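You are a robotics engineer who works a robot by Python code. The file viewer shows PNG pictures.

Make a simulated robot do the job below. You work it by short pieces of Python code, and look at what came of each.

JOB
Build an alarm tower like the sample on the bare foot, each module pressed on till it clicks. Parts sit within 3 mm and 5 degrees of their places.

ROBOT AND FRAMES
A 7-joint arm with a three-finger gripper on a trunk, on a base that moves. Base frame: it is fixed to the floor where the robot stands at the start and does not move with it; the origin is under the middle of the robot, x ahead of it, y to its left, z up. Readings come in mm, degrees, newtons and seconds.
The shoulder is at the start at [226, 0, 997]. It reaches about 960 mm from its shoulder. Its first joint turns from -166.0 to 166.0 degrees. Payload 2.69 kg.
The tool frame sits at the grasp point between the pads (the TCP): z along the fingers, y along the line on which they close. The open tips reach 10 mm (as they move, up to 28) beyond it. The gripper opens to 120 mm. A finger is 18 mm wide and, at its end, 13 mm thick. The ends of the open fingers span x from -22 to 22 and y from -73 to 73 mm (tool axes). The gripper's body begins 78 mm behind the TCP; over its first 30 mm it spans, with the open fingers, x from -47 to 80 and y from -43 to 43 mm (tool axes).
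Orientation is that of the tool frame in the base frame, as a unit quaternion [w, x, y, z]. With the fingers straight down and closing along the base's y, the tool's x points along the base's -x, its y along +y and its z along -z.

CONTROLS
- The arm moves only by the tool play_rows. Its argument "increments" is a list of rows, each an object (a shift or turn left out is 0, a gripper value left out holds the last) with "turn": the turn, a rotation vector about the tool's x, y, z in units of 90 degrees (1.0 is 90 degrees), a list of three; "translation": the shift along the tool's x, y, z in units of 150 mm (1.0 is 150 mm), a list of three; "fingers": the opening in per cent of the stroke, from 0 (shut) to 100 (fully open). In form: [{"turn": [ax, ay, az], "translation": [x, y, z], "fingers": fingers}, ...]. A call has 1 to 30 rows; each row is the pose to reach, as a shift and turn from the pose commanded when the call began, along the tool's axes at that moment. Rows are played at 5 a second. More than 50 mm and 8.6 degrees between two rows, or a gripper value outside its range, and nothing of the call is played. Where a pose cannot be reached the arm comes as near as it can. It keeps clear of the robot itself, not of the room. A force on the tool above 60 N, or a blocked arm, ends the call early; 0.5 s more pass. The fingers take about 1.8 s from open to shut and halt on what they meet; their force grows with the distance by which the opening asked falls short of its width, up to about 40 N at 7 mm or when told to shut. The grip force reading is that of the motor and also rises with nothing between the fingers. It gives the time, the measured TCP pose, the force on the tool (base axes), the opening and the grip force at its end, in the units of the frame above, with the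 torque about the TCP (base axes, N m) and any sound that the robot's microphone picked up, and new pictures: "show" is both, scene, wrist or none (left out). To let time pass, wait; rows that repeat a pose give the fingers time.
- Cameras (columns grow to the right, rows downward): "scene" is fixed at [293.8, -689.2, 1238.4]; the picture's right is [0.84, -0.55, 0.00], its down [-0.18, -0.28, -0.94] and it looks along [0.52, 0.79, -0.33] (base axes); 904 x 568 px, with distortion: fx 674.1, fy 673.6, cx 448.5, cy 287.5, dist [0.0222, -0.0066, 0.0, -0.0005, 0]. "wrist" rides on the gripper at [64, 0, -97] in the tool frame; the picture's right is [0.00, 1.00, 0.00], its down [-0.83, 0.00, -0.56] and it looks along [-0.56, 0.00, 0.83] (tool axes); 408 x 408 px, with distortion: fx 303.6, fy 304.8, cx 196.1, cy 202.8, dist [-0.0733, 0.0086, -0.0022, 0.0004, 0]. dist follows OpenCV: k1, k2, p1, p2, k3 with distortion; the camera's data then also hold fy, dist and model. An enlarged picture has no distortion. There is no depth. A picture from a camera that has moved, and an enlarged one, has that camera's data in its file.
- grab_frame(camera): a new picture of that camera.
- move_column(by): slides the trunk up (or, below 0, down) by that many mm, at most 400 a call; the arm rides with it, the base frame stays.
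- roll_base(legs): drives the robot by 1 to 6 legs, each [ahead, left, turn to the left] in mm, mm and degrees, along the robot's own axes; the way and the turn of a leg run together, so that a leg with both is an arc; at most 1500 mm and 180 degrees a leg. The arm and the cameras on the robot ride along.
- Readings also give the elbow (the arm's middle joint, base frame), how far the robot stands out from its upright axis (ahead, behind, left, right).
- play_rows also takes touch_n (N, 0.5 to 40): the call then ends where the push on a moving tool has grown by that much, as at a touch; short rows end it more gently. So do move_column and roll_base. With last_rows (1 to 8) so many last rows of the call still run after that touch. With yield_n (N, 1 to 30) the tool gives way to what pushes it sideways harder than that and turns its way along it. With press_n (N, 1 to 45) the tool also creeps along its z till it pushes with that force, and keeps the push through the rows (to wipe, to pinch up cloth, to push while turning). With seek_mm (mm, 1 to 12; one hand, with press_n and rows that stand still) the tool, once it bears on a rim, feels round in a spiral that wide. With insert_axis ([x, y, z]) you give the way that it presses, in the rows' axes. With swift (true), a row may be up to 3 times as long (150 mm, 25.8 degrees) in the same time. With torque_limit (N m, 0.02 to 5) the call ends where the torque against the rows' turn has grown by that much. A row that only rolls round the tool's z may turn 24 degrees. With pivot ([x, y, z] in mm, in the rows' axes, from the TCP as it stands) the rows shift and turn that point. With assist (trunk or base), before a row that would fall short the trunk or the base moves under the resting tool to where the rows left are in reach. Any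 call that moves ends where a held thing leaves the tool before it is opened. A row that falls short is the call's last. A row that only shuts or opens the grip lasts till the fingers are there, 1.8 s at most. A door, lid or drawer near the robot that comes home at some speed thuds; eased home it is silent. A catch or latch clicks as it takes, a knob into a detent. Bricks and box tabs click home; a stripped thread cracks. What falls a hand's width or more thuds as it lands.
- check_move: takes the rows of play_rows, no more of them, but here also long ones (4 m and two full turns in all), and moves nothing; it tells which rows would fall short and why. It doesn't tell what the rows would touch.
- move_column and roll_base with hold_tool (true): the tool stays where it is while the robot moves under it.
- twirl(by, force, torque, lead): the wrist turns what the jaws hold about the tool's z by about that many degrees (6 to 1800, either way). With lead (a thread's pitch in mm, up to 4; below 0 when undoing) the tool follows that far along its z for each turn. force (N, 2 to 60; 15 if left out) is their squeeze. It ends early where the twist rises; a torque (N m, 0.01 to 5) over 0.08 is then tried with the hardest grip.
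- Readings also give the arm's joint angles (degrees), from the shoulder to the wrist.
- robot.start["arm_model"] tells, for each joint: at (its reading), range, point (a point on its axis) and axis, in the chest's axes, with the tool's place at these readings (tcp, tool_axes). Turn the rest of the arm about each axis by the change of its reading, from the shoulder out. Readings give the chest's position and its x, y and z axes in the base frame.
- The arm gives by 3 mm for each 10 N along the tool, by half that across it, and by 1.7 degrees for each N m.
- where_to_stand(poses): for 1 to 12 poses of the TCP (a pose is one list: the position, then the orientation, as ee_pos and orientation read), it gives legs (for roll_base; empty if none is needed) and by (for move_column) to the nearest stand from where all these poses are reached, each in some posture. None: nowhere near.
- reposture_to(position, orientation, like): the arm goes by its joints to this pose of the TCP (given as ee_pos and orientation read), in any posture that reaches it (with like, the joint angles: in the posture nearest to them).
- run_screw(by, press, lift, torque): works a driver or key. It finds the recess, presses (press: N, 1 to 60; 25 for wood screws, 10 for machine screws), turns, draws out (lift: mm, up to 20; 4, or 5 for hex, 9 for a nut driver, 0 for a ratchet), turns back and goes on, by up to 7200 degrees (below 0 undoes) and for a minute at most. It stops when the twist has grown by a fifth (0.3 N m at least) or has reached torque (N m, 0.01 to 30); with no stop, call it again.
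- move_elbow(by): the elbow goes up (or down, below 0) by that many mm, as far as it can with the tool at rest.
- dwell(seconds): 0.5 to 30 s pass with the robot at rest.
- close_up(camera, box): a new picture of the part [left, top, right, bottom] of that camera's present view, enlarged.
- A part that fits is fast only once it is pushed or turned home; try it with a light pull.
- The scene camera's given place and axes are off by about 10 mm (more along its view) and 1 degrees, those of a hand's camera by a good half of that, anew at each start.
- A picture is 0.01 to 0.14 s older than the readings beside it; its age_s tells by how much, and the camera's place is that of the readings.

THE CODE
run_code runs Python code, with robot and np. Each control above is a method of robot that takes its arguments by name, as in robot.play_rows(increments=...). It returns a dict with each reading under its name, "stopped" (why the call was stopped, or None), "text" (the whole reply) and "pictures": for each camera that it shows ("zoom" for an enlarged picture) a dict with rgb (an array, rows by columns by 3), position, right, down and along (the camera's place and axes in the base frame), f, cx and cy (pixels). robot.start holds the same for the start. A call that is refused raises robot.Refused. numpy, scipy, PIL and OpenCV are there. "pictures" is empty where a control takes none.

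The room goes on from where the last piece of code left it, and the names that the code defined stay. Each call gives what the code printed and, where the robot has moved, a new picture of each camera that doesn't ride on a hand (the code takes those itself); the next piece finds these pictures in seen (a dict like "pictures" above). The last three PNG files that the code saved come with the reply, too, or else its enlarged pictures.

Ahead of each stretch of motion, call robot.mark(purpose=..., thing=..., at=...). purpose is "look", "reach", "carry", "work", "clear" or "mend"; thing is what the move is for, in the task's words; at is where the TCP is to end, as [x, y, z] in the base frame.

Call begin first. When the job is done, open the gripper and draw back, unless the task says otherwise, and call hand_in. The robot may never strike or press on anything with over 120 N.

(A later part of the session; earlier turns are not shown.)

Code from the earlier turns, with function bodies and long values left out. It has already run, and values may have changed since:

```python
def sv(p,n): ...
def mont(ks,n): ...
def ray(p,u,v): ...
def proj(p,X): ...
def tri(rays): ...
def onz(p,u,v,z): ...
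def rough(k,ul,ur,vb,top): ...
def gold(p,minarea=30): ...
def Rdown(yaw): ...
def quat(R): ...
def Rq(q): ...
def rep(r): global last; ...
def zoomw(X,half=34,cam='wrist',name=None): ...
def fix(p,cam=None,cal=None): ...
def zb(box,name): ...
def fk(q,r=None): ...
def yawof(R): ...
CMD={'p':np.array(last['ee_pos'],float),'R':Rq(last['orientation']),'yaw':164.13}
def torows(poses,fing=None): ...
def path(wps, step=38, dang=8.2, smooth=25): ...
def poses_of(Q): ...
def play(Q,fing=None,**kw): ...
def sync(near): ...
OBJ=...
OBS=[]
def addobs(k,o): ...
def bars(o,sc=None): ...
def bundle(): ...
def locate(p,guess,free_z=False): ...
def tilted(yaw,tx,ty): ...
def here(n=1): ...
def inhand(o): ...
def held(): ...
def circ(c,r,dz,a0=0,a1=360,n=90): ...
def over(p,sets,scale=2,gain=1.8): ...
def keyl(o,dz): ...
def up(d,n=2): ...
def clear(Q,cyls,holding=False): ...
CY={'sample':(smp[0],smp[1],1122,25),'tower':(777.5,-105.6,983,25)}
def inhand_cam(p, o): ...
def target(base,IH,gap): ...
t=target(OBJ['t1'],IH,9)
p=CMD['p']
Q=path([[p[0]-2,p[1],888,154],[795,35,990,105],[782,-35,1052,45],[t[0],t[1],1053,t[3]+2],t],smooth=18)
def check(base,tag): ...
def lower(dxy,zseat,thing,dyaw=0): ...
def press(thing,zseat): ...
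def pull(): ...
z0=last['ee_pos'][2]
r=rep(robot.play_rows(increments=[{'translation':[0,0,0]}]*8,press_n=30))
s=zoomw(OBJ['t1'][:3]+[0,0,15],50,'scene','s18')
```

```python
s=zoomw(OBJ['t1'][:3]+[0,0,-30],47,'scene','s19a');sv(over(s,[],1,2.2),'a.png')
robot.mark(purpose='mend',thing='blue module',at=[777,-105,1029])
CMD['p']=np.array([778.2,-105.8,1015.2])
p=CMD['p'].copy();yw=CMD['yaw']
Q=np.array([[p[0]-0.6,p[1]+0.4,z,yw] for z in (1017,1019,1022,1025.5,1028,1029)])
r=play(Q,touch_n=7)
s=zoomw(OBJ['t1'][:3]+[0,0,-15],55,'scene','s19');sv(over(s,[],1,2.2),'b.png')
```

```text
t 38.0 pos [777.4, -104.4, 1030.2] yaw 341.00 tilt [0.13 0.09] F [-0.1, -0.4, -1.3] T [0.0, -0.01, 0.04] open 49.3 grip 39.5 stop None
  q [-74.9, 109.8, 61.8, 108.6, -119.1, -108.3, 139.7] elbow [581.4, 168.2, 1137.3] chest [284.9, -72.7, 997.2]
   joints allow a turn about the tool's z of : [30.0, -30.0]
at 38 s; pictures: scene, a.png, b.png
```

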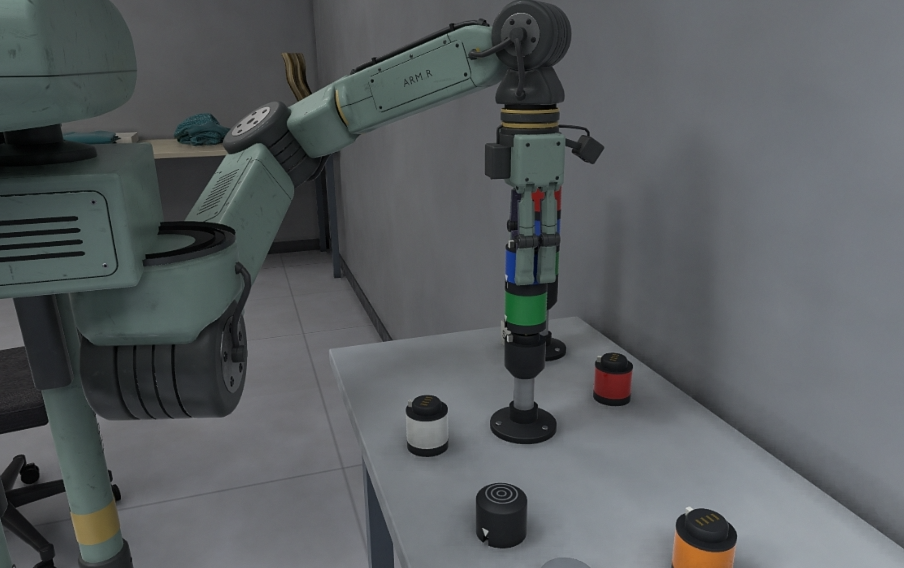

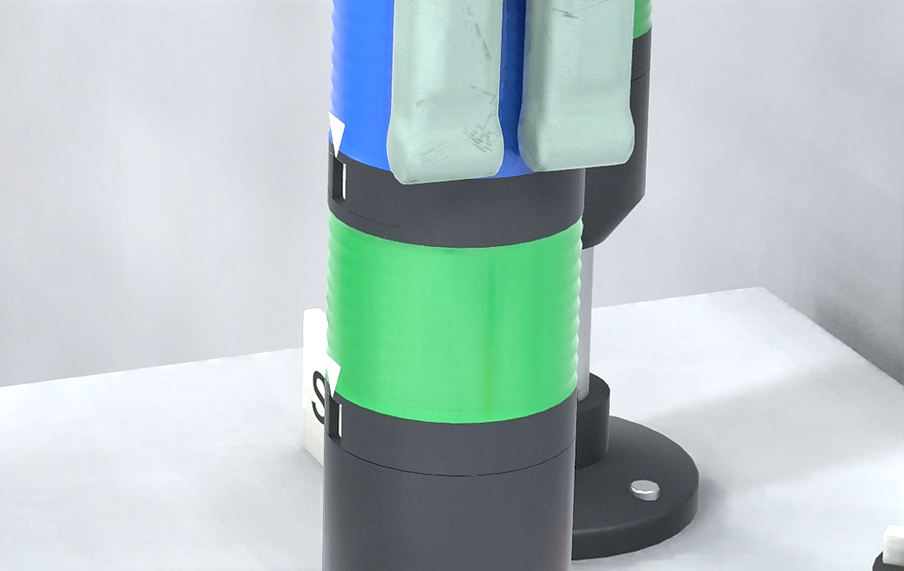

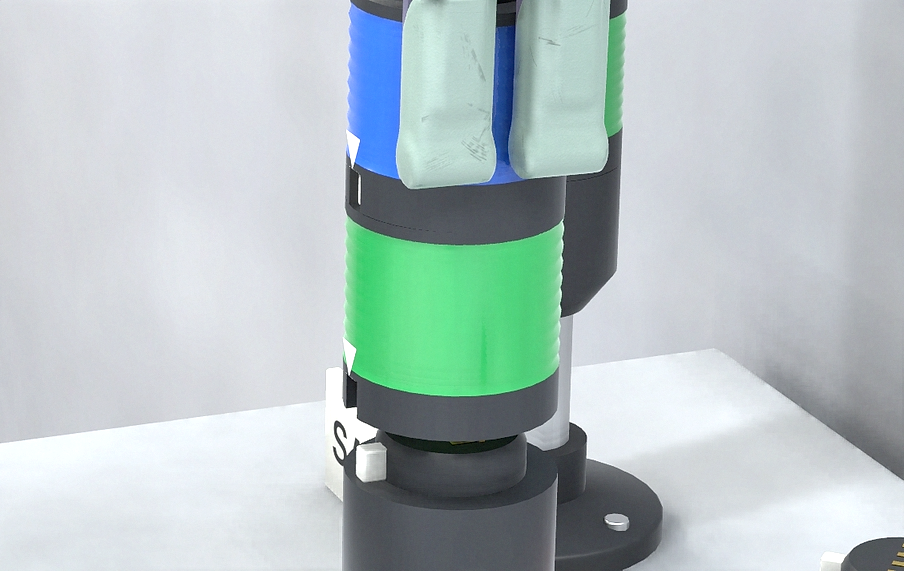

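```python
p=CMD['p']+[0.4,0,0];yw=CMD['yaw']
robot.mark(purpose='mend',thing='green module',at=[777,-105,1012.7])
Q=np.array([[p[0],p[1],z,yw] for z in (1026,1022,1018,1015,1012.5)])
keep=dict(CMD);r=play(Q,touch_n=8)
CMD.update(p=np.array([p[0],p[1],1013.]),R=keep['R'],yaw=keep['yaw'])
if r['ee_pos'][2]<1020:
    robot.mark(purpose='work',thing='green module',at=[777,-105,1012.7])
    r=rep(robot.play_rows(increments=[{'translation':[0,0,0]}]*8,press_n=35))
    if 'snap' in str(r.get('heard')): up((last['ft_force'][2]+10)/2.45,5)
s=zoomw(OBJ['t1'][:3]+[0,0,-30],47,'scene','s20');sv(over(s,[],1,2.2),'a.png')
```

```text
t 39.4 pos [778.2, -105.4, 1013.3] yaw 341.00 tilt [0.13 0.09] F [-0.6, -0.7, 2.2] T [-0.02, 0.0, 0.01] open 49.3 grip 40.0 stop None
  q [-74.9, 108.3, 62.9, 110.3, -117.6, -107.4, 139.1] elbow [583.7, 174.2, 1127.3] chest [285.5, -73.0, 997.8]
   joints allow a turn about the tool's z of : [30.0, -40.0]
t 41.2 pos [777.4, -105.5, 1012.6] yaw 341.00 tilt [ 0.57 -0.09] F [2.9, 2.0, 33.5] T [0.0, 0.03, -0.03] open 49.3 grip 39.2 stop None
  q [-75.0, 107.6, 62.7, 110.8, -117.0, -107.3, 138.9] elbow [580.0, 171.9, 1125.6] chest [283.8, -73.1, 998.1]
   mean force : [2.41, 1.62, 27.65]
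   joints allow a turn about the tool's z of : [30.0, -50.0]
   heard : snap
t 42.7 pos [779.0, -105.3, 1016.0] yaw 340.89 tilt [-0.07  0.25] F [-1.1, 0.1, -1.1] T [0.02, 0.08, -0.01] open 49.3 grip 39.6 stop None
  q [-74.5, 107.9, 62.4, 110.0, -117.5, -108.3, 138.8] elbow [583.3, 171.2, 1122.0] chest [286.2, -73.0, 997.9]
   joints allow a turn about the tool's z of : [30.0, -40.0]
   heard : pop
at 43 s; pictures: scene, a.png
```

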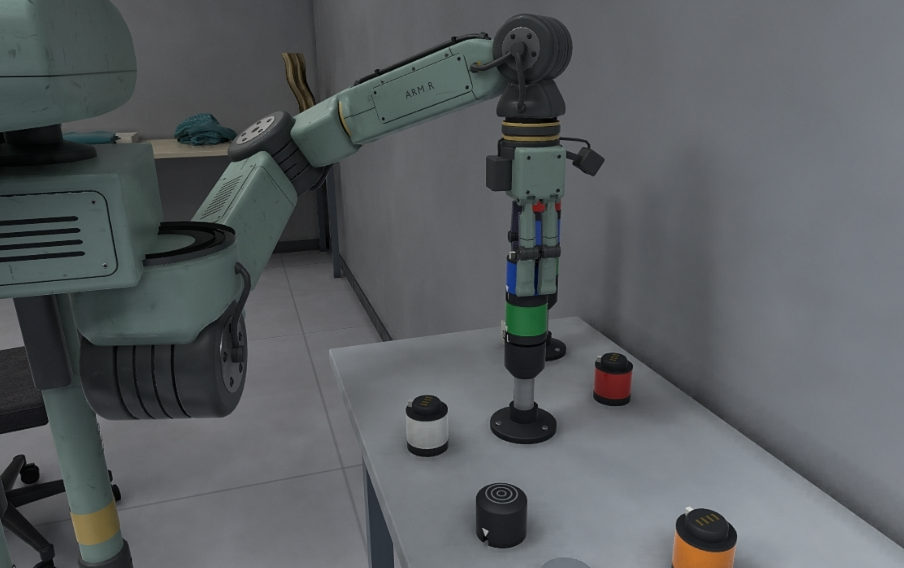

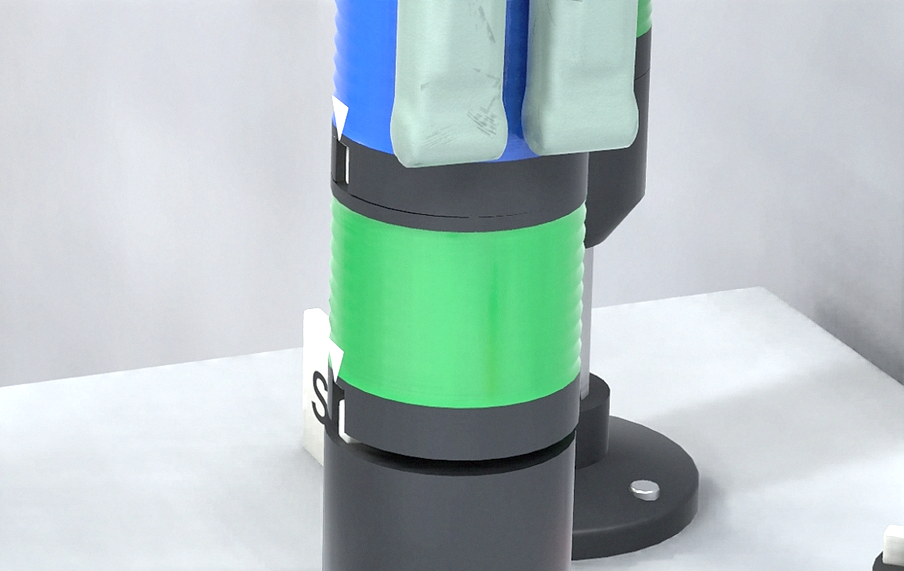

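```python
CMD['p']=np.array([CMD['p'][0],CMD['p'][1],1016.]);print(CMD['p'])
p=CMD['p']+[-0.9,0.2,0];yw=CMD['yaw']
robot.mark(purpose='mend',thing='green module',at=[777,-105,1012.7])
Q=np.array([[p[0],p[1],z,yw] for z in (1020,1024,1027,1027.5,1024,1020,1016,1013.5,1012.3)])
keep=dict(CMD);r=play(Q,touch_n=8)
CMD.update(p=np.array([p[0],p[1],1013.]),R=keep['R'],yaw=keep['yaw'])
def shift(d,n=2,hold=2):
    v=CMD['R'].T@np.array(d,float)/150
    rows=[{'translation':[float(x) for x in v*(i+1)/n]} for i in range(n)];rows+=[rows[-1]]*hold
    CMD['p']=CMD['p']+[d[0],d[1],0]
    return rep(robot.play_rows(increments=rows))
if r['ee_pos'][2]<1020:
    robot.mark(purpose='work',thing='green module',at=[777,-105,1012.7])
    r=rep(robot.play_rows(increments=[{'translation':[0,0,0]}]*8,press_n=35))
    if 'snap' in str(r.get('heard')): shift([0,0,(last['ft_force'][2]-3)/2.45],4,3)
s=zoomw(OBJ['t1'][:3]+[0,0,-30],47,'scene','s21');sv(over(s,[],1,2.2),'a.png')
```

```text
[ 778.  -105.4 1016. ]
t 44.7 pos [777.5, -104.3, 1013.6] yaw 340.89 tilt [0.15 0.21] F [-0.8, -0.6, 3.2] T [0.03, 0.04, -0.01] open 49.3 grip 39.9 stop None
  q [-74.7, 107.4, 62.3, 110.6, -117.2, -108.1, 138.6] elbow [585.7, 173.4, 1121.6] chest [286.1, -72.9, 998.1]
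   joints allow a turn about the tool's z of : [30.0, -40.0]
t 46.5 pos [777.8, -105.2, 1012.4] yaw 340.89 tilt [ 0.68 -0.11] F [3.1, 0.7, 32.8] T [-0.02, 0.05, -0.06] open 49.3 grip 40.0 stop None
  q [-74.6, 106.8, 62.2, 110.8, -116.5, -108.0, 138.4] elbow [583.4, 174.7, 1116.8] chest [284.5, -72.1, 998.3]
   mean force : [3.1, 0.63, 27.85]
   joints allow a turn about the tool's z of : [30.0, -50.0]
   heard : snap
t 48.0 pos [777.9, -105.2, 1012.4] yaw 340.89 tilt [ 0.57 -0.1 ] F [3.0, -0.9, 3.7] T [-0.07, -0.13, 0.01] open 49.3 grip 40.2 stop None
  q [-76.3, 109.9, 63.7, 110.9, -118.6, -105.2, 140.0] elbow [574.2, 170.0, 1134.7] chest [285.9, -73.5, 1000.1]
   mean force : [2.76, -0.61, 3.91]
   joints allow a turn about the tool's z of : [30.0, -20.0]
at 48 s; pictures: scene, a.png
```

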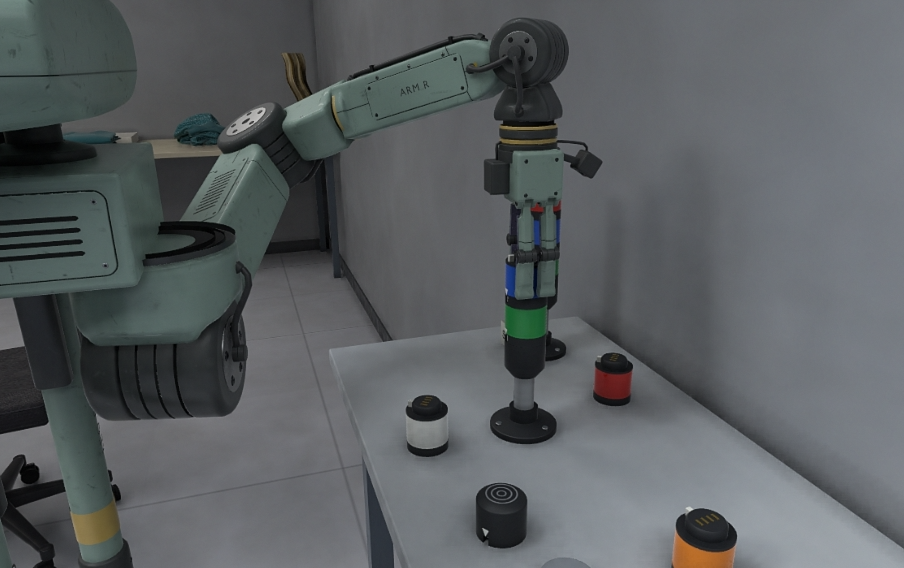

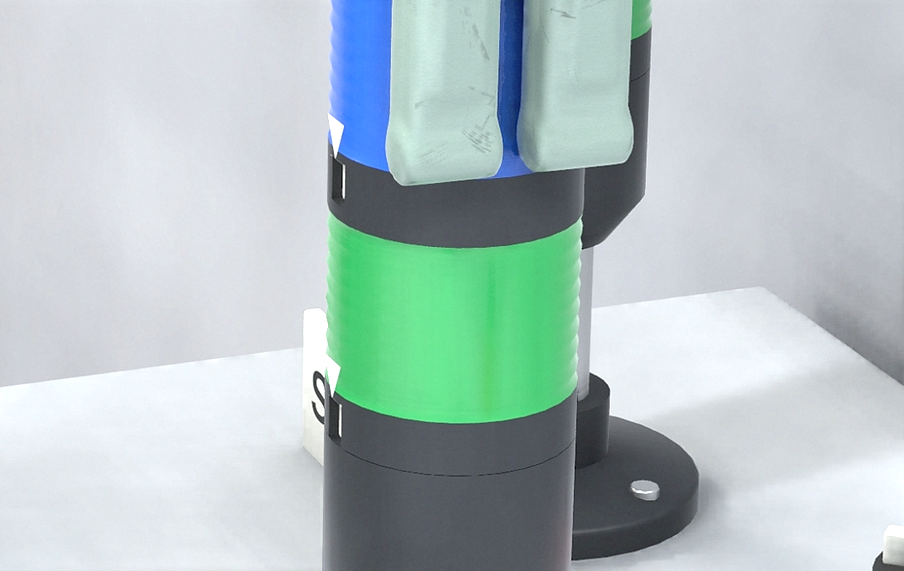

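```python
robot.mark(purpose='work',thing='green and blue modules',at=[777.5,-105,1012.8])
r=shift([0,0,3.8],2,2)
s=zoomw(OBJ['t1'][:3]+[0,0,-30],47,'scene','s22');sv(over(s,[],1,2.2),'a.png')
```

```text
t 48.9 pos [778.2, -105.3, 1012.6] yaw 341.00 tilt [ 0.11 -0.02] F [-0.4, 0.1, -5.5] T [-0.04, -0.08, -0.01] open 49.3 grip 39.6 stop None
  q [-76.1, 109.9, 63.8, 110.7, -118.7, -105.5, 140.0] elbow [575.8, 173.1, 1134.4] chest [286.1, -73.5, 1000.0]
   mean force : [0.03, -0.71, -5.84]
   joints allow a turn about the tool's z of : [30.0, -20.0]
at 49 s; pictures: scene, a.png
```

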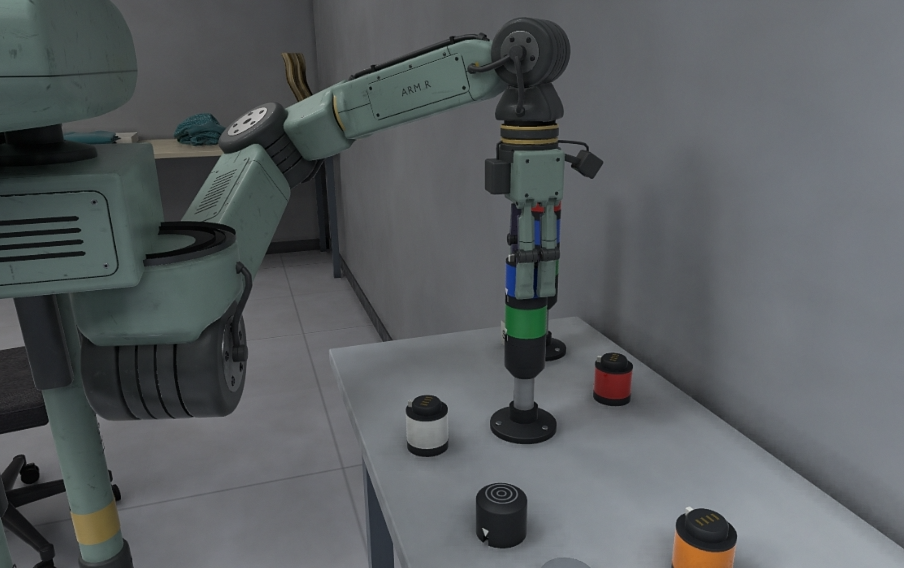

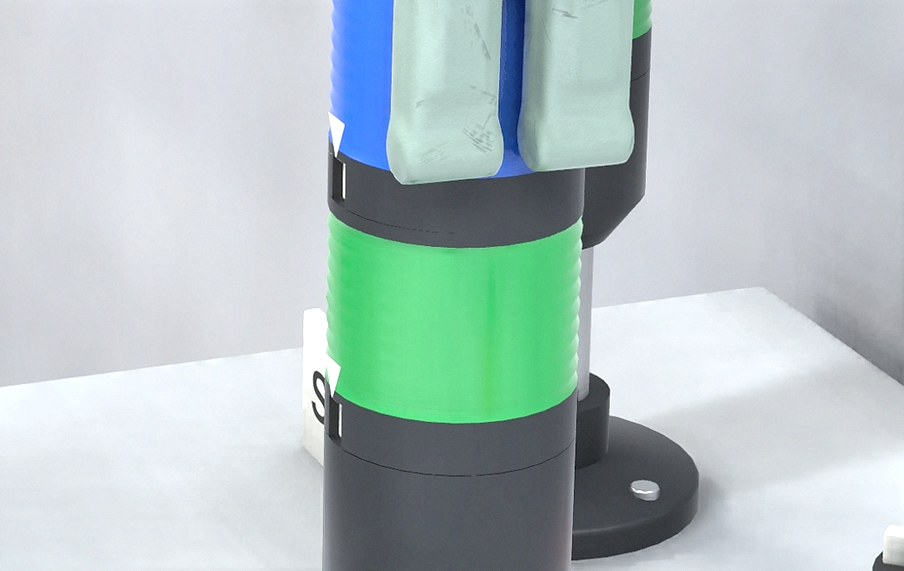

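```python
r=shift([-0.1,0,1.4],1,2)
s=zoomw(OBJ['t1'][:3]+[0,0,-30],47,'scene','s23');sv(over(s,[],1,2.2),'a.png')
```

```text
t 49.6 pos [777.5, -105.2, 1015.0] yaw 341.00 tilt [ 0. -0.] F [1.1, 0.3, -0.3] T [0.0, 0.05, -0.01] open 49.3 grip 39.4 stop None
  q [-75.9, 110.1, 63.7, 110.2, -118.9, -105.9, 140.0] elbow [579.3, 170.1, 1138.0] chest [286.0, -73.4, 1000.2]
   mean force : [0.46, -0.25, -0.99]
   joints allow a turn about the tool's z of : [30.0, -20.0]
   heard : pop
at 50 s; pictures: scene, a.png
```

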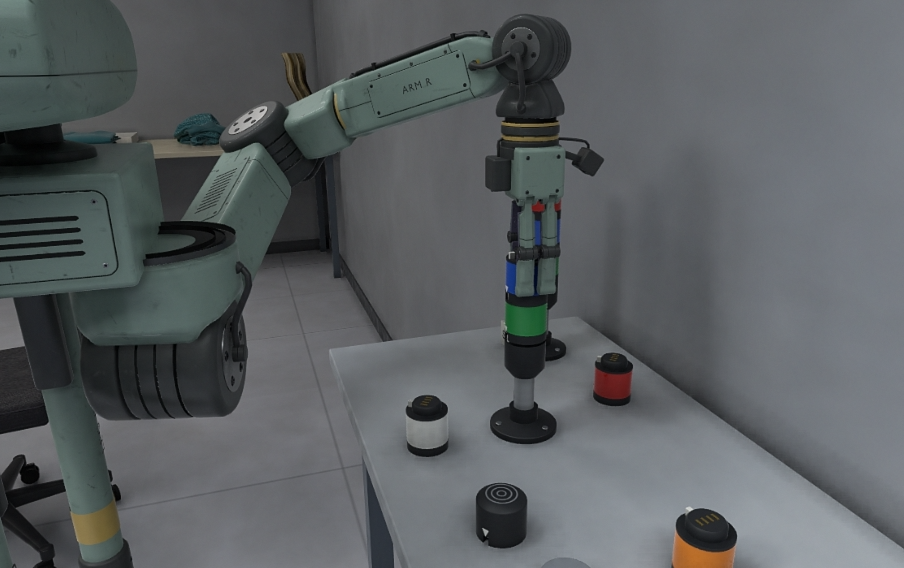

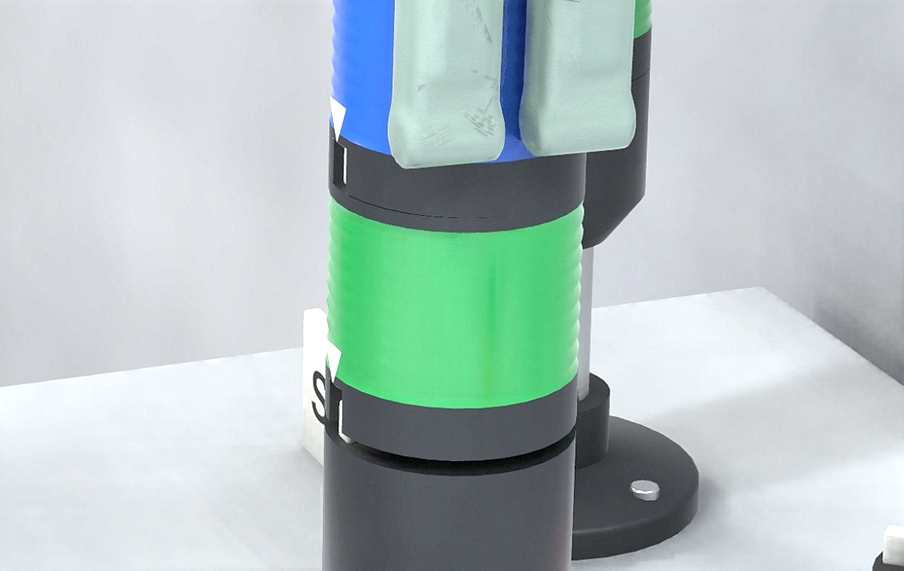

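```python
CMD['p']=np.array([CMD['p'][0],CMD['p'][1],1015.6])
p=CMD['p']+[0.1,-0.1,0];yw=CMD['yaw']
robot.mark(purpose='mend',thing='green module',at=[777,-105,1012.7])
Q=np.array([[p[0],p[1],z,yw] for z in (1020,1025,1029,1029.5,1025,1020,1016,1013.5,1012.3)])
keep=dict(CMD);r=play(Q,touch_n=8)
CMD.update(p=np.array([p[0],p[1],1013.]),R=keep['R'],yaw=keep['yaw'])
assert r['ee_pos'][2]<1020
robot.mark(purpose='work',thing='green module',at=[777,-105,1012.7])
heard=str(r.get('heard'))
r=rep(robot.play_rows(increments=[{'translation':[0,0,0]}]*4,press_n=12));heard+=str(r.get('heard'))
r=rep(robot.play_rows(increments=[{'translation':[0,0,0]}]*5,press_n=30));heard+=str(r.get('heard'))
if 'snap' in heard:
    shift([0,0,(last['ft_force'][2]-1)/2.45],4,2)
    shift([0,0,max(0,(last['mean force'][2]+4)/2.55)],1,2)
s=zoomw(OBJ['t1'][:3]+[0,0,-30],47,'scene','s24');sv(over(s,[],1,2.2),'a.png')
```

```text
t 51.6 pos [777.3, -105.2, 1013.2] yaw 341.00 tilt [ 0.11 -0.02] F [0.5, -0.5, 0.1] T [-0.01, -0.01, 0.03] open 49.3 grip 39.2 stop None
  q [-76.0, 109.9, 63.8, 110.6, -118.7, -105.7, 139.9] elbow [575.6, 172.4, 1137.3] chest [285.8, -73.4, 1000.6]
   joints allow a turn about the tool's z of : [30.0, -20.0]
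t 52.7 pos [777.8, -105.0, 1012.0] yaw 341.00 tilt [0.25 0.08] F [1.5, 1.0, 11.6] T [0.01, -0.08, -0.03] open 49.3 grip 40.2 stop None
  q [-75.9, 109.6, 63.8, 110.7, -118.3, -105.6, 139.8] elbow [575.3, 173.0, 1132.4] chest [285.6, -72.7, 998.4]
   mean force : [0.82, 0.07, 7.9]
   joints allow a turn about the tool's z of : [30.0, -30.0]
   heard : snap
t 53.8 pos [777.7, -104.9, 1011.9] yaw 340.89 tilt [ 0.43 -0.19] F [2.6, 1.5, 28.2] T [-0.03, 0.04, -0.01] open 49.3 grip 40.2 stop None
  q [-75.9, 109.3, 63.7, 110.8, -118.1, -105.6, 139.7] elbow [577.8, 172.8, 1131.3] chest [284.3, -73.0, 998.1]
   mean force : [1.7, 0.93, 24.77]
   joints allow a turn about the tool's z of : [30.0, -30.0]
t 55.1 pos [777.8, -104.9, 1011.9] yaw 340.89 tilt [ 0.34 -0.06] F [0.4, 0.1, 1.9] T [-0.11, -0.15, 0.01] open 49.3 grip 40.5 stop None
  q [-75.8, 109.2, 63.4, 110.8, -118.2, -106.0, 139.6] elbow [578.9, 173.3, 1131.6] chest [285.5, -73.4, 999.6]
   mean force : [-0.65, -0.03, 1.95]
   joints allow a turn about the tool's z of : [30.0, -30.0]
t 55.8 pos [778.0, -104.8, 1012.0] yaw 340.89 tilt [ 0.11 -0.02] F [-1.2, -1.9, -2.4] T [-0.09, -0.09, 0.02] open 49.3 grip 40.3 stop None
  q [-75.8, 109.1, 63.5, 110.6, -118.2, -106.1, 139.7] elbow [578.9, 173.3, 1131.6] chest [285.6, -73.6, 999.6]
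   mean force : [-1.53, -2.11, -3.05]
   joints allow a turn about the tool's z of : [30.0, -30.0]
at 56 s; pictures: scene, a.png
```

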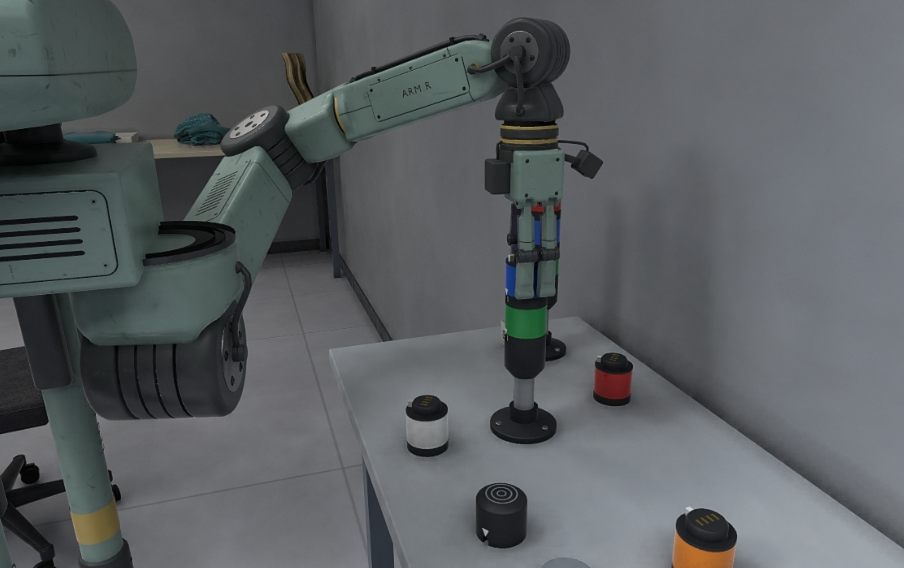

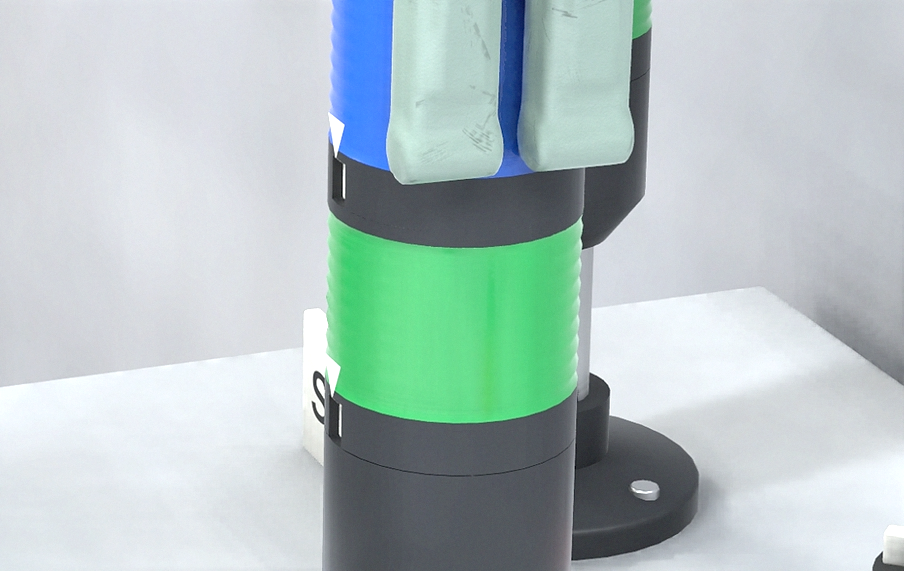

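```python
CMD['p']=np.array([777.6,-105.0,1013.6])
b=OBJ['red'];p=CMD['p']
CY['tower']=(778,-106,1033,25)
QA=path([[p[0],p[1],1082,CMD['yaw']],[880,-111,1076,35],[b[0],b[1],1010,70],[b[0],b[1],902,85]],smooth=16);print(QA)
QB=np.array([[b[0],b[1],z,85] for z in (868,842)])
clear(np.vstack([QA,QB]),CY)
c=robot.check_move(increments=torows(poses_of(np.vstack([QA,QB,[[b[0],b[1],950,90],[880,-110,1090,110],[779,-106,1105,128],[779,-106,1062,128]]]))))['text'];print(c)
assert 'every row' in c
robot.mark(purpose='clear',thing='blue module',at=[float(x) for x in CMD['p']])
r=play(here(),64);assert not r.get('heard')
g=np.r_[OBJ['t1'][:3]+[0,0,50],164.8];OBJ['t2']=g
a=zoomw(g[:3],80,name='w25');addobs('w25','t2')
robot.mark(purpose='reach',thing='red module',at=[float(b[0]),float(b[1]),842])
play(QA,64)
a=zoomw(b[:3],70,name='w26')
sv(np.hstack([robot.grab_frame(camera='wrist')['pictures']['wrist']['rgb'],a['rgb']]),'a.png')
o=locate(a,b);print(o,b,inhand_cam(a,o))
s=zoomw(g[:3],47,'scene','s26t');addobs('s26t','t2');sv(s,'b.png')
```

```text
[[ 777.6  -105.   1028.65  -19.15]
 [ 777.83 -105.01 1058.74  -19.02]
 [ 788.64 -105.65 1081.04  -13.31]
 [ 804.   -106.55 1080.45   -5.19]
 [ 819.35 -107.45 1079.55    2.93]
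 [ 834.7  -108.35 1078.65   11.05]
 [ 850.05 -109.25 1077.75   19.17]
 [ 865.4  -110.14 1076.83   27.28]
 [ 879.91 -110.95 1073.13   35.4 ]
 [ 891.53 -111.43 1059.92   43.52]
 [ 902.52 -111.83 1044.62   51.64]
 [ 913.51 -112.24 1029.31   59.76]
 [ 923.94 -112.63 1011.83   67.88]
 [ 927.34 -112.75  976.49   74.64]
 [ 927.37 -112.75  939.25   79.83]
 [ 927.37 -112.75  914.42   83.28]
 [ 927.37 -112.75  902.     85.  ]]
sample [162, 162, 157, 150, 142, 129, 118, 108, 98, 86, 76, 68, 64, 61, 61, 61, 61, 61, 61]
tower [7, 11, 26, 27, 33, 38, 42, 46, 50, 50, 53, 57, 61, 62, 61, 60, 60, 60, 60]
every row is in reach
t 56.8 pos [777.5, -104.2, 1013.1] yaw 340.89 tilt [-0.32  0.17] F [1.1, 0.5, -0.5] T [-0.01, -0.01, 0.01] open 77.1 grip 0.1 stop None
  q [-75.5, 109.4, 63.6, 110.2, -118.5, -106.5, 139.7] elbow [576.3, 169.9, 1135.3] chest [285.6, -73.4, 999.7]
   mean force : [-0.42, -0.61, -1.04]
   joints allow a turn about the tool's z of : [30.0, -30.0]
w25 t2 areas [ 877.  908.  957. 1012.] off [-6.7  -3.57]
t 60.6 pos [928.2, -111.8, 900.3] yaw 85.06 tilt [-0.16  0.01] F [0.8, 0.0, 0.2] T [0.02, 0.01, 0.01] open 77.1 grip 0.1 stop None
  q [-60.8, 109.2, 89.2, 88.5, -109.3, -91.3, 50.9] elbow [647.3, 110.9, 1117.2] chest [285.6, -73.4, 999.4]
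   joints allow a turn about the tool's z of : [120.0, -230.0]
[ 927.93 -112.94  862.67  121.64] [ 927.37 -112.75  862.67  121.81] [-0.03 -1.68 39.11 36.57]
s26t t2 areas [116. 121. 154. 133.] off [ 2.02 -0.86]
at 61 s; pictures: scene, a.png, b.png
```

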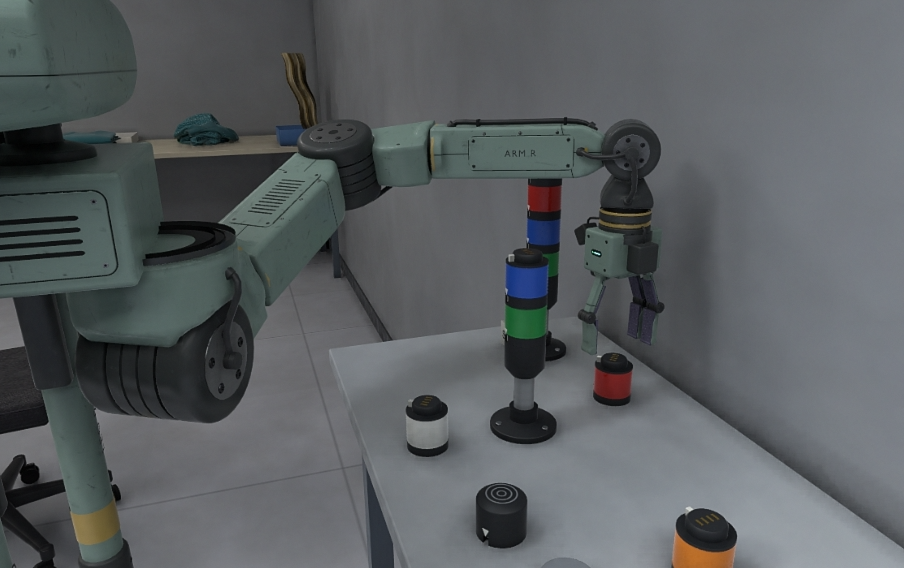

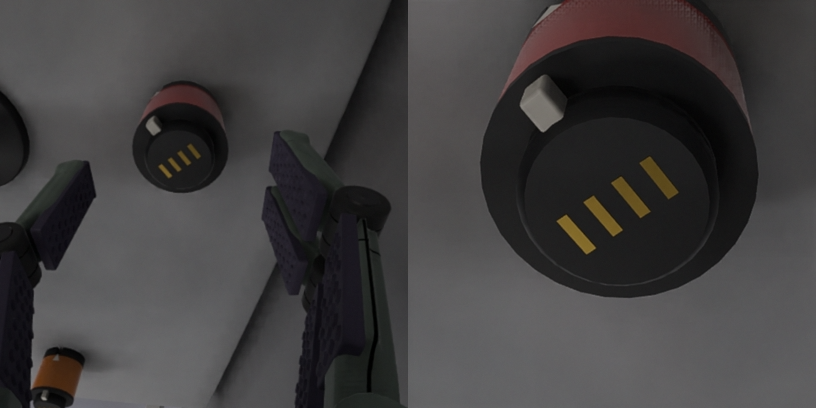

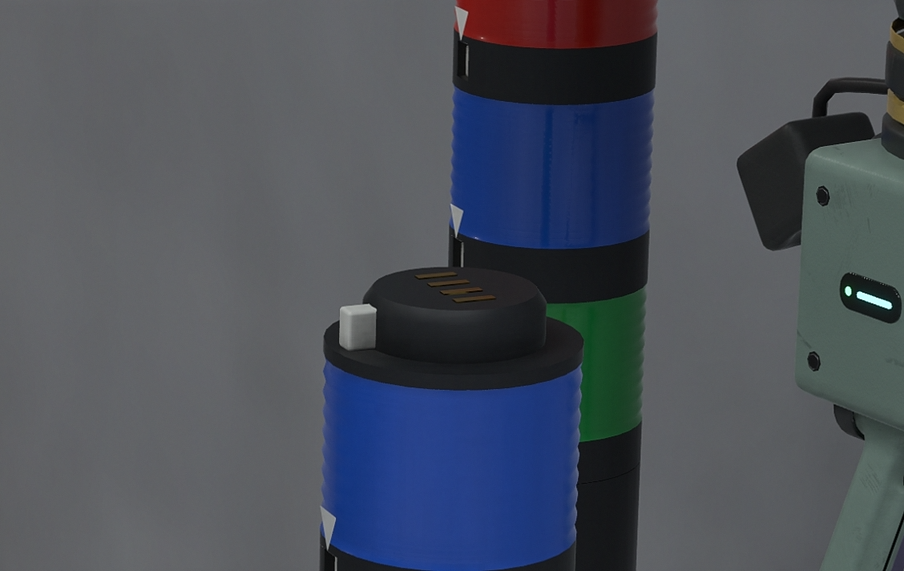

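```python
OBS[:]=[o for o in OBS if o[0]!='s26t'];addobs('w26','red');bundle()
b=OBJ['red']
robot.mark(purpose='reach',thing='red module',at=[float(b[0]),float(b[1]),842])
CMD['p']=CMD['p']+[1.0,0.3,-0.8]
play(path([[b[0],b[1],842,85]],step=24),64)
a=zoomw(b[:3],80,name='w27');o=locate(a,b);ih=inhand_cam(a,o);print(o,ih)
assert np.hypot(ih[0],ih[1])<3.5
play(here(),30)
a=zoomw(b[:3],80,name='w28');IH=inhand_cam(a,locate(a,b,True));print(IH,inhand_cam(a,locate(a,b)))
assert 47<last['opening']<52
T2=np.r_[OBJ['t1'][:3]+[0,0,50],OBJ['t2'][3]]
t=target(T2,IH,9);print(t);p=CMD['p']
Q=path([[p[0],p[1],950,90],[885,-110,1088,110],[t[0],t[1],1102,t[3]],t],smooth=17);print(Q)
clear(Q,CY,True);c=robot.check_move(increments=torows(poses_of(Q)))['text'];print(c);assert 'every row' in c
robot.mark(purpose='carry',thing='red module',at=[float(t[0]),float(t[1]),float(t[2]-19)])
play(Q)
G=check(T2,'29')
```

```text
w26 red areas [677. 673. 676. 674.] off [3.38 0.75]
cost 27.400570877086516 scale 1.0015 0.0033 scene [ 6.44 -3.76 -5.19  0.67 -0.86  0.54] [2.05 4.47 2.55 0.1  0.13 0.09] wrist [ 6.4  -3.19 -1.29 -0.34  0.17  0.32] [0.57 2.58 3.91 0.13 0.16 0.14]
  green [ 844.27 -288.61  862.75  279.04] [0.5  0.47 4.62 0.29]
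  red [ 927.6  -112.78  862.79  121.79] [0.37 0.42 4.62 0.18]
  blue [829.68  72.11 862.72 339.96] [0.63 0.63 4.62 0.2 ]
  foot [ 778.01 -106.61  933.    164.7 ] [0.56 0.46 4.59 0.22]
  white [654.9  -77.03 862.75 128.52] [0.89 0.97 4.62 0.31]
  green3 [ 864.   -383.39  862.74  287.03] [0.55 0.59 4.62 0.19]
  t1 [ 778.23 -106.34  983.04  164.83] [0.47 0.73 4.59 0.22]
  t2 [ 778.84 -105.02 1032.79  164.8 ] [0.78 0.74 4.64 0.35]
t 62.1 pos [927.4, -113.1, 841.9] yaw 84.89 tilt [-0.16  0.01] F [1.0, 0.4, -0.6] T [0.01, 0.02, 0.01] open 77.1 grip 0.0 stop None
  q [-61.2, 105.2, 93.0, 91.9, -105.3, -86.7, 49.3] elbow [651.3, 122.0, 1093.0] chest [285.6, -73.5, 999.4]
   joints allow a turn about the tool's z of : [120.0, -230.0]
[ 927.7  -111.88  862.79  121.94] [  1.59   0.34 -20.87  36.96]
t 63.2 pos [927.6, -113.0, 841.9] yaw 84.89 tilt [-0.16  0.01] F [0.2, -1.1, -0.4] T [0.02, 0.01, -0.01] open 49.4 grip 40.3 stop None
  q [-61.2, 105.1, 93.0, 91.9, -105.3, -86.7, 49.3] elbow [651.3, 122.0, 1093.0] chest [285.6, -73.4, 999.4]
   mean force : [0.05, -0.14, 0.17]
   joints allow a turn about the tool's z of : [120.0, -230.0]
[  0.49  -0.98 -19.84  36.94] [  1.36  -0.9  -20.86  37.16]
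[ 779.3  -106.12 1082.41  127.86]
[[ 927.6  -112.78  856.17   85.66]
 [ 927.6  -112.78  884.5    86.97]
 [ 927.52 -112.78  919.91   88.63]
 [ 924.66 -112.59  955.16   91.18]
 [ 915.45 -111.99  989.33   95.7 ]
 [ 905.02 -111.31 1023.16  100.6 ]
 [ 894.41 -110.62 1056.94  105.53]
 [ 875.38 -109.68 1085.72  111.28]
 [ 841.11 -108.39 1093.79  117.41]
 [ 806.33 -107.11 1098.    123.29]
 [ 784.43 -106.31 1092.83  126.99]
 [ 779.3  -106.12 1082.41  127.86]]
sample [61, 61, 61, 63, 67, 74, 89, 116, 130, 149, 164, 168]
tower [69, 69, 69, 70, 62, 54, 49, 46, 25, 23, 18, 8]
every row is in reach
t 66.0 pos [779.4, -105.1, 1084.8] yaw 128.05 tilt [ 0.   -0.26] F [0.0, -0.1, -1.9] T [0.01, 0.0, 0.02] open 49.4 grip 40.0 stop None
  q [-74.9, 116.8, 60.2, 101.1, -124.4, -110.3, -3.9] elbow [570.3, 152.9, 1177.0] chest [285.7, -73.4, 999.3]
   joints allow a turn about the tool's z of : [170.0, 0.0]
held [ 778.58 -104.08 1104.64  165.12] [  1.41  -0.85 -20.96  37.08] [  0.47  -0.93 -19.86  36.85] base [ 778.23 -106.34 1033.04  164.8 ]
at 66 s; pictures: scene, a.png, b.png
```

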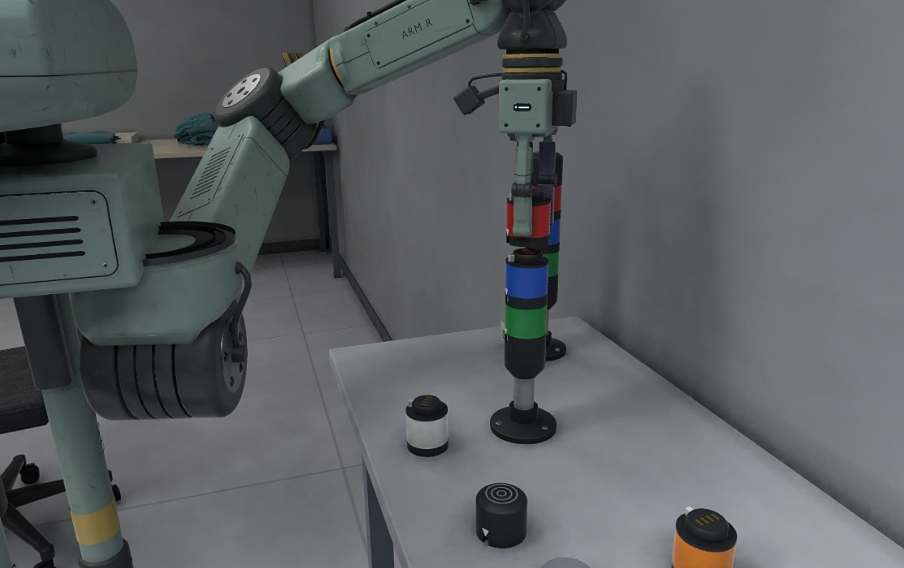

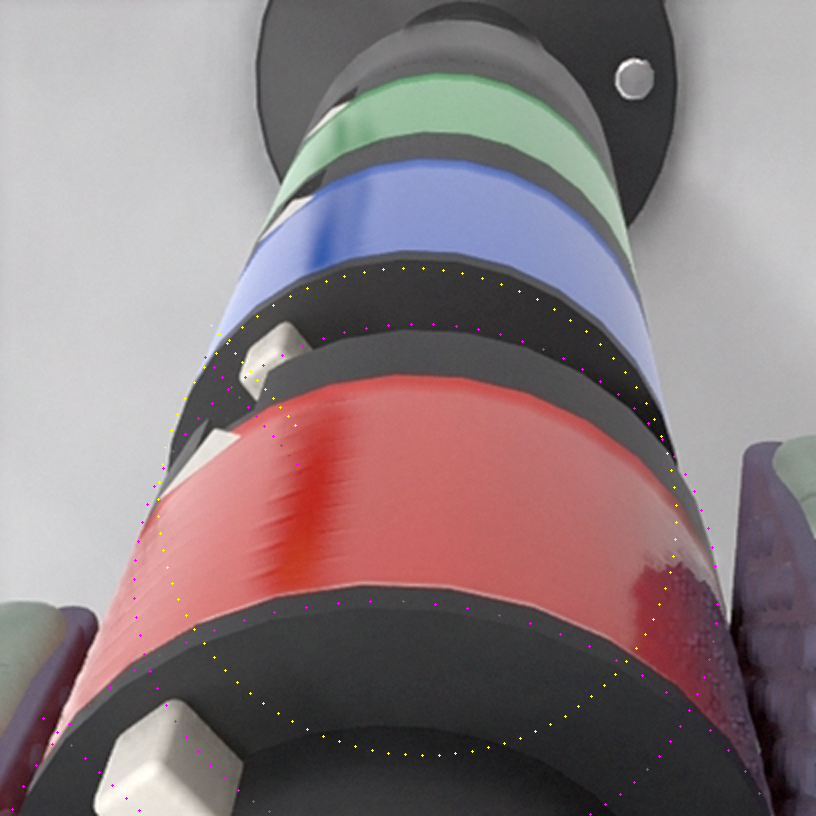

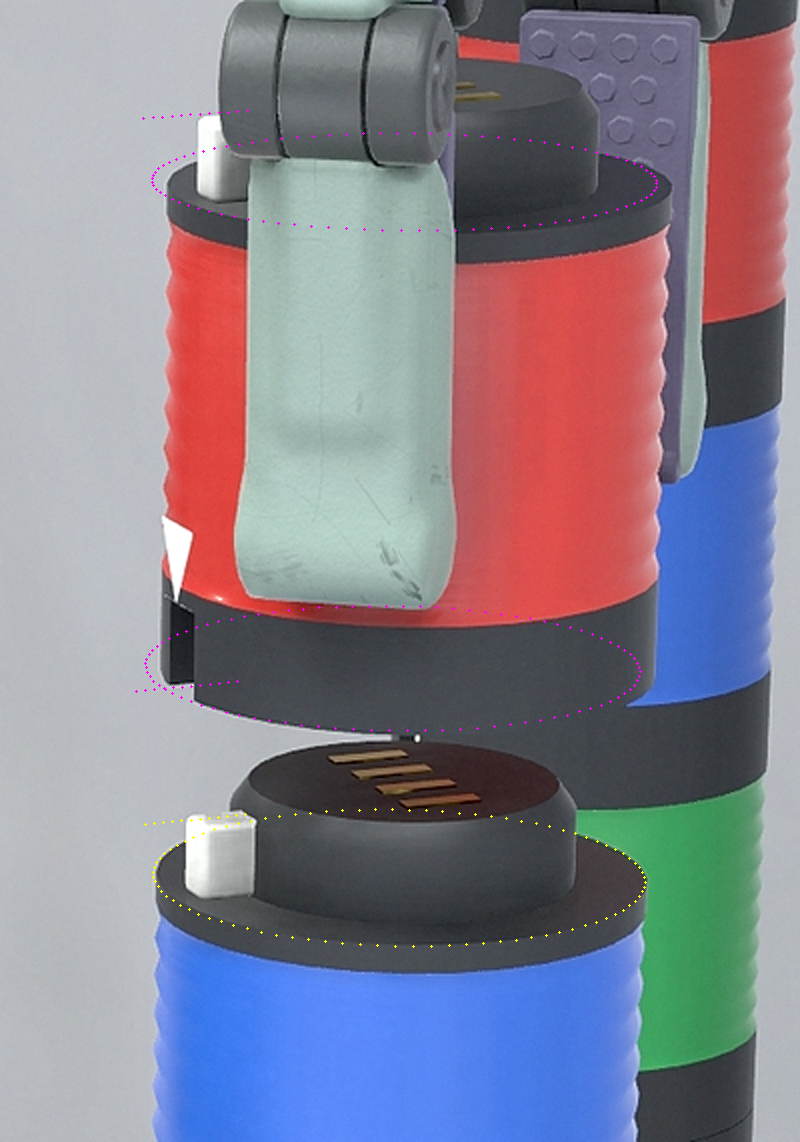

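```python
def seat(dxy,zseat,thing,dyaw=0,minz=6):
    p=CMD['p']+[dxy[0],dxy[1],0];yw=CMD['yaw']+dyaw
    r=lower(dxy,zseat,thing,dyaw);heard=str(r.get('heard'))
    CMD.update(p=np.array([p[0],p[1],zseat]),R=Rdown(yw),yaw=yw)
    if r['ee_pos'][2]>zseat+minz+1 or 'pop' in heard: print('NOT IN');return
    robot.mark(purpose='work',thing=thing,at=[float(p[0]),float(p[1]),float(zseat)])
    r=rep(robot.play_rows(increments=[{'translation':[0,0,0]}]*7,press_n=24));heard+=str(r.get('heard'))
    if 'snap' in heard and 'pop' not in heard:
        f=np.array(r['mean force'][:2])-[2.2,1.0]   # side force left once the press is off
        d=np.clip(f/5.0,-0.8,0.8);print('trim',d)
        shift([d[0],d[1],(r['ft_force'][2]+3)/2.45],4,2)
seat((-1.0,-0.9),1062.3,'red module')
s=zoomw(OBJ['t1'][:3]+[0,0,5],70,'scene','s30');sv(over(s,[],1,2.2),'a.png')
```

```text
t 67.8 pos [778.1, -106.7, 1067.8] yaw 127.90 tilt [ 0.16 -0.2 ] F [-0.4, 0.2, 0.2] T [0.0, 0.0, 0.01] open 49.4 grip 40.1 stop stopped in row 6: the force on the tool changed by as much as was asked; the commanded pose now lies on the row's line, as far along as the tool got
  q [-75.3, 115.3, 60.6, 103.8, -123.3, -109.0, -4.9] elbow [571.9, 158.0, 1167.8] chest [285.6, -73.4, 999.2]
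   joints allow a turn about the tool's z of : [180.0, 0.0]
   stopped in row 6 : the force on the tool changed by as much as was asked; the commanded pose now lies on the row's line, as far along as the tool got
t 69.3 pos [776.1, -106.5, 1063.2] yaw 127.95 tilt [0.31 0.11] F [5.7, 3.7, 24.7] T [0.08, -0.04, -0.04] open 49.4 grip 39.5 stop None
  q [-75.2, 114.6, 61.0, 104.5, -122.6, -108.7, -5.3] elbow [570.3, 159.9, 1165.1] chest [284.5, -72.8, 998.7]
   mean force : [3.02, 2.24, 14.95]
   joints allow a turn about the tool's z of : [180.0, -10.0]
   heard : snap
trim [0.16 0.25]
t 70.7 pos [777.3, -106.5, 1063.9] yaw 127.95 tilt [0.05 0.1 ] F [0.8, 0.6, -0.8] T [0.02, -0.09, -0.01] open 49.4 grip 40.1 stop None
  q [-75.1, 114.7, 60.7, 104.3, -122.8, -109.2, -5.3] elbow [573.7, 157.2, 1162.7] chest [285.3, -72.4, 997.4]
   mean force : [1.26, -0.06, -1.1]
   joints allow a turn about the tool's z of : [180.0, 0.0]
   heard : pop
at 71 s; pictures: scene, a.png
```

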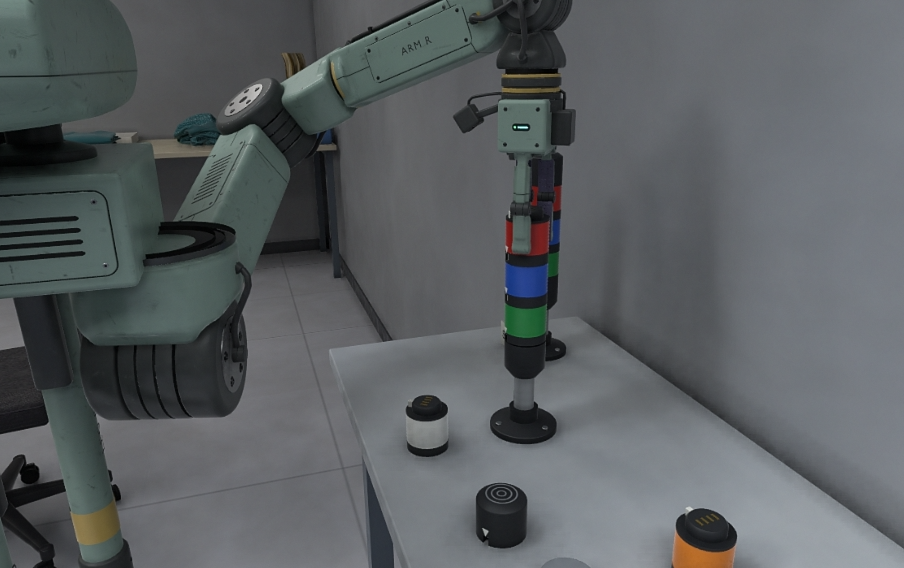

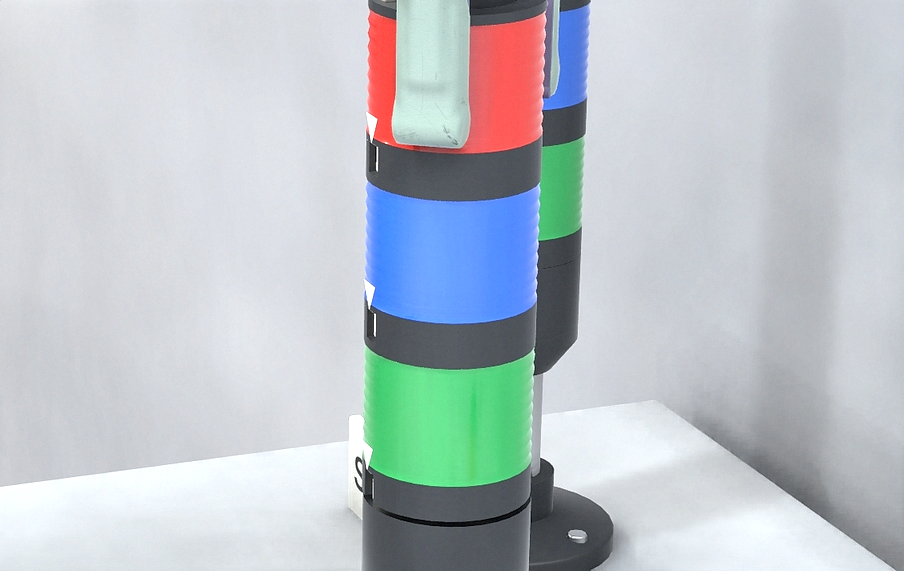

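```python
CMD['p']=np.array([CMD['p'][0],CMD['p'][1],1064.])
p=CMD['p']+[0.7,0.3,0];yw=CMD['yaw']
robot.mark(purpose='mend',thing='green module',at=[778,-106,1063])
Q=np.array([[p[0],p[1],z,yw] for z in (1068,1073,1077,1077.5,1074,1070,1066.5,1064,1062.7)])
keep=dict(CMD);r=play(Q,touch_n=8)
CMD.update(p=np.array([p[0],p[1],1063.]),R=keep['R'],yaw=keep['yaw'])
assert r['ee_pos'][2]<1069 and 'pop' not in str(r.get('heard'))
robot.mark(purpose='work',thing='green module',at=[778,-106,1063])
r=rep(robot.play_rows(increments=[{'translation':[0,0,0]}]*6,press_n=16))
s=zoomw(OBJ['t1'][:3]+[0,0,5],70,'scene','s31');sv(over(s,[],1,2.2),'a.png')
print(robot.grab_frame(camera='wrist')['text'])
```

```text
t 72.8 pos [777.9, -105.2, 1063.7] yaw 127.95 tilt [-0.1   0.05] F [0.3, -0.1, 2.4] T [0.02, -0.06, -0.01] open 49.4 grip 39.9 stop None
  q [-74.9, 114.5, 61.0, 104.2, -122.8, -109.2, -5.2] elbow [573.5, 159.5, 1163.6] chest [285.3, -73.5, 997.9]
   joints allow a turn about the tool's z of : [180.0, -10.0]
t 74.1 pos [777.3, -107.0, 1063.2] yaw 127.95 tilt [ 0.1  -0.05] F [2.2, 2.0, 14.2] T [0.0, -0.06, -0.01] open 49.4 grip 39.7 stop None
  q [-75.0, 114.3, 60.9, 104.4, -122.5, -109.0, -5.4] elbow [571.4, 158.4, 1161.2] chest [284.9, -73.4, 997.9]
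   mean force : [1.09, 0.39, 11.09]
   joints allow a turn about the tool's z of : [180.0, -10.0]
   heard : snap
taken
at 74 s; pictures: scene, a.png
```

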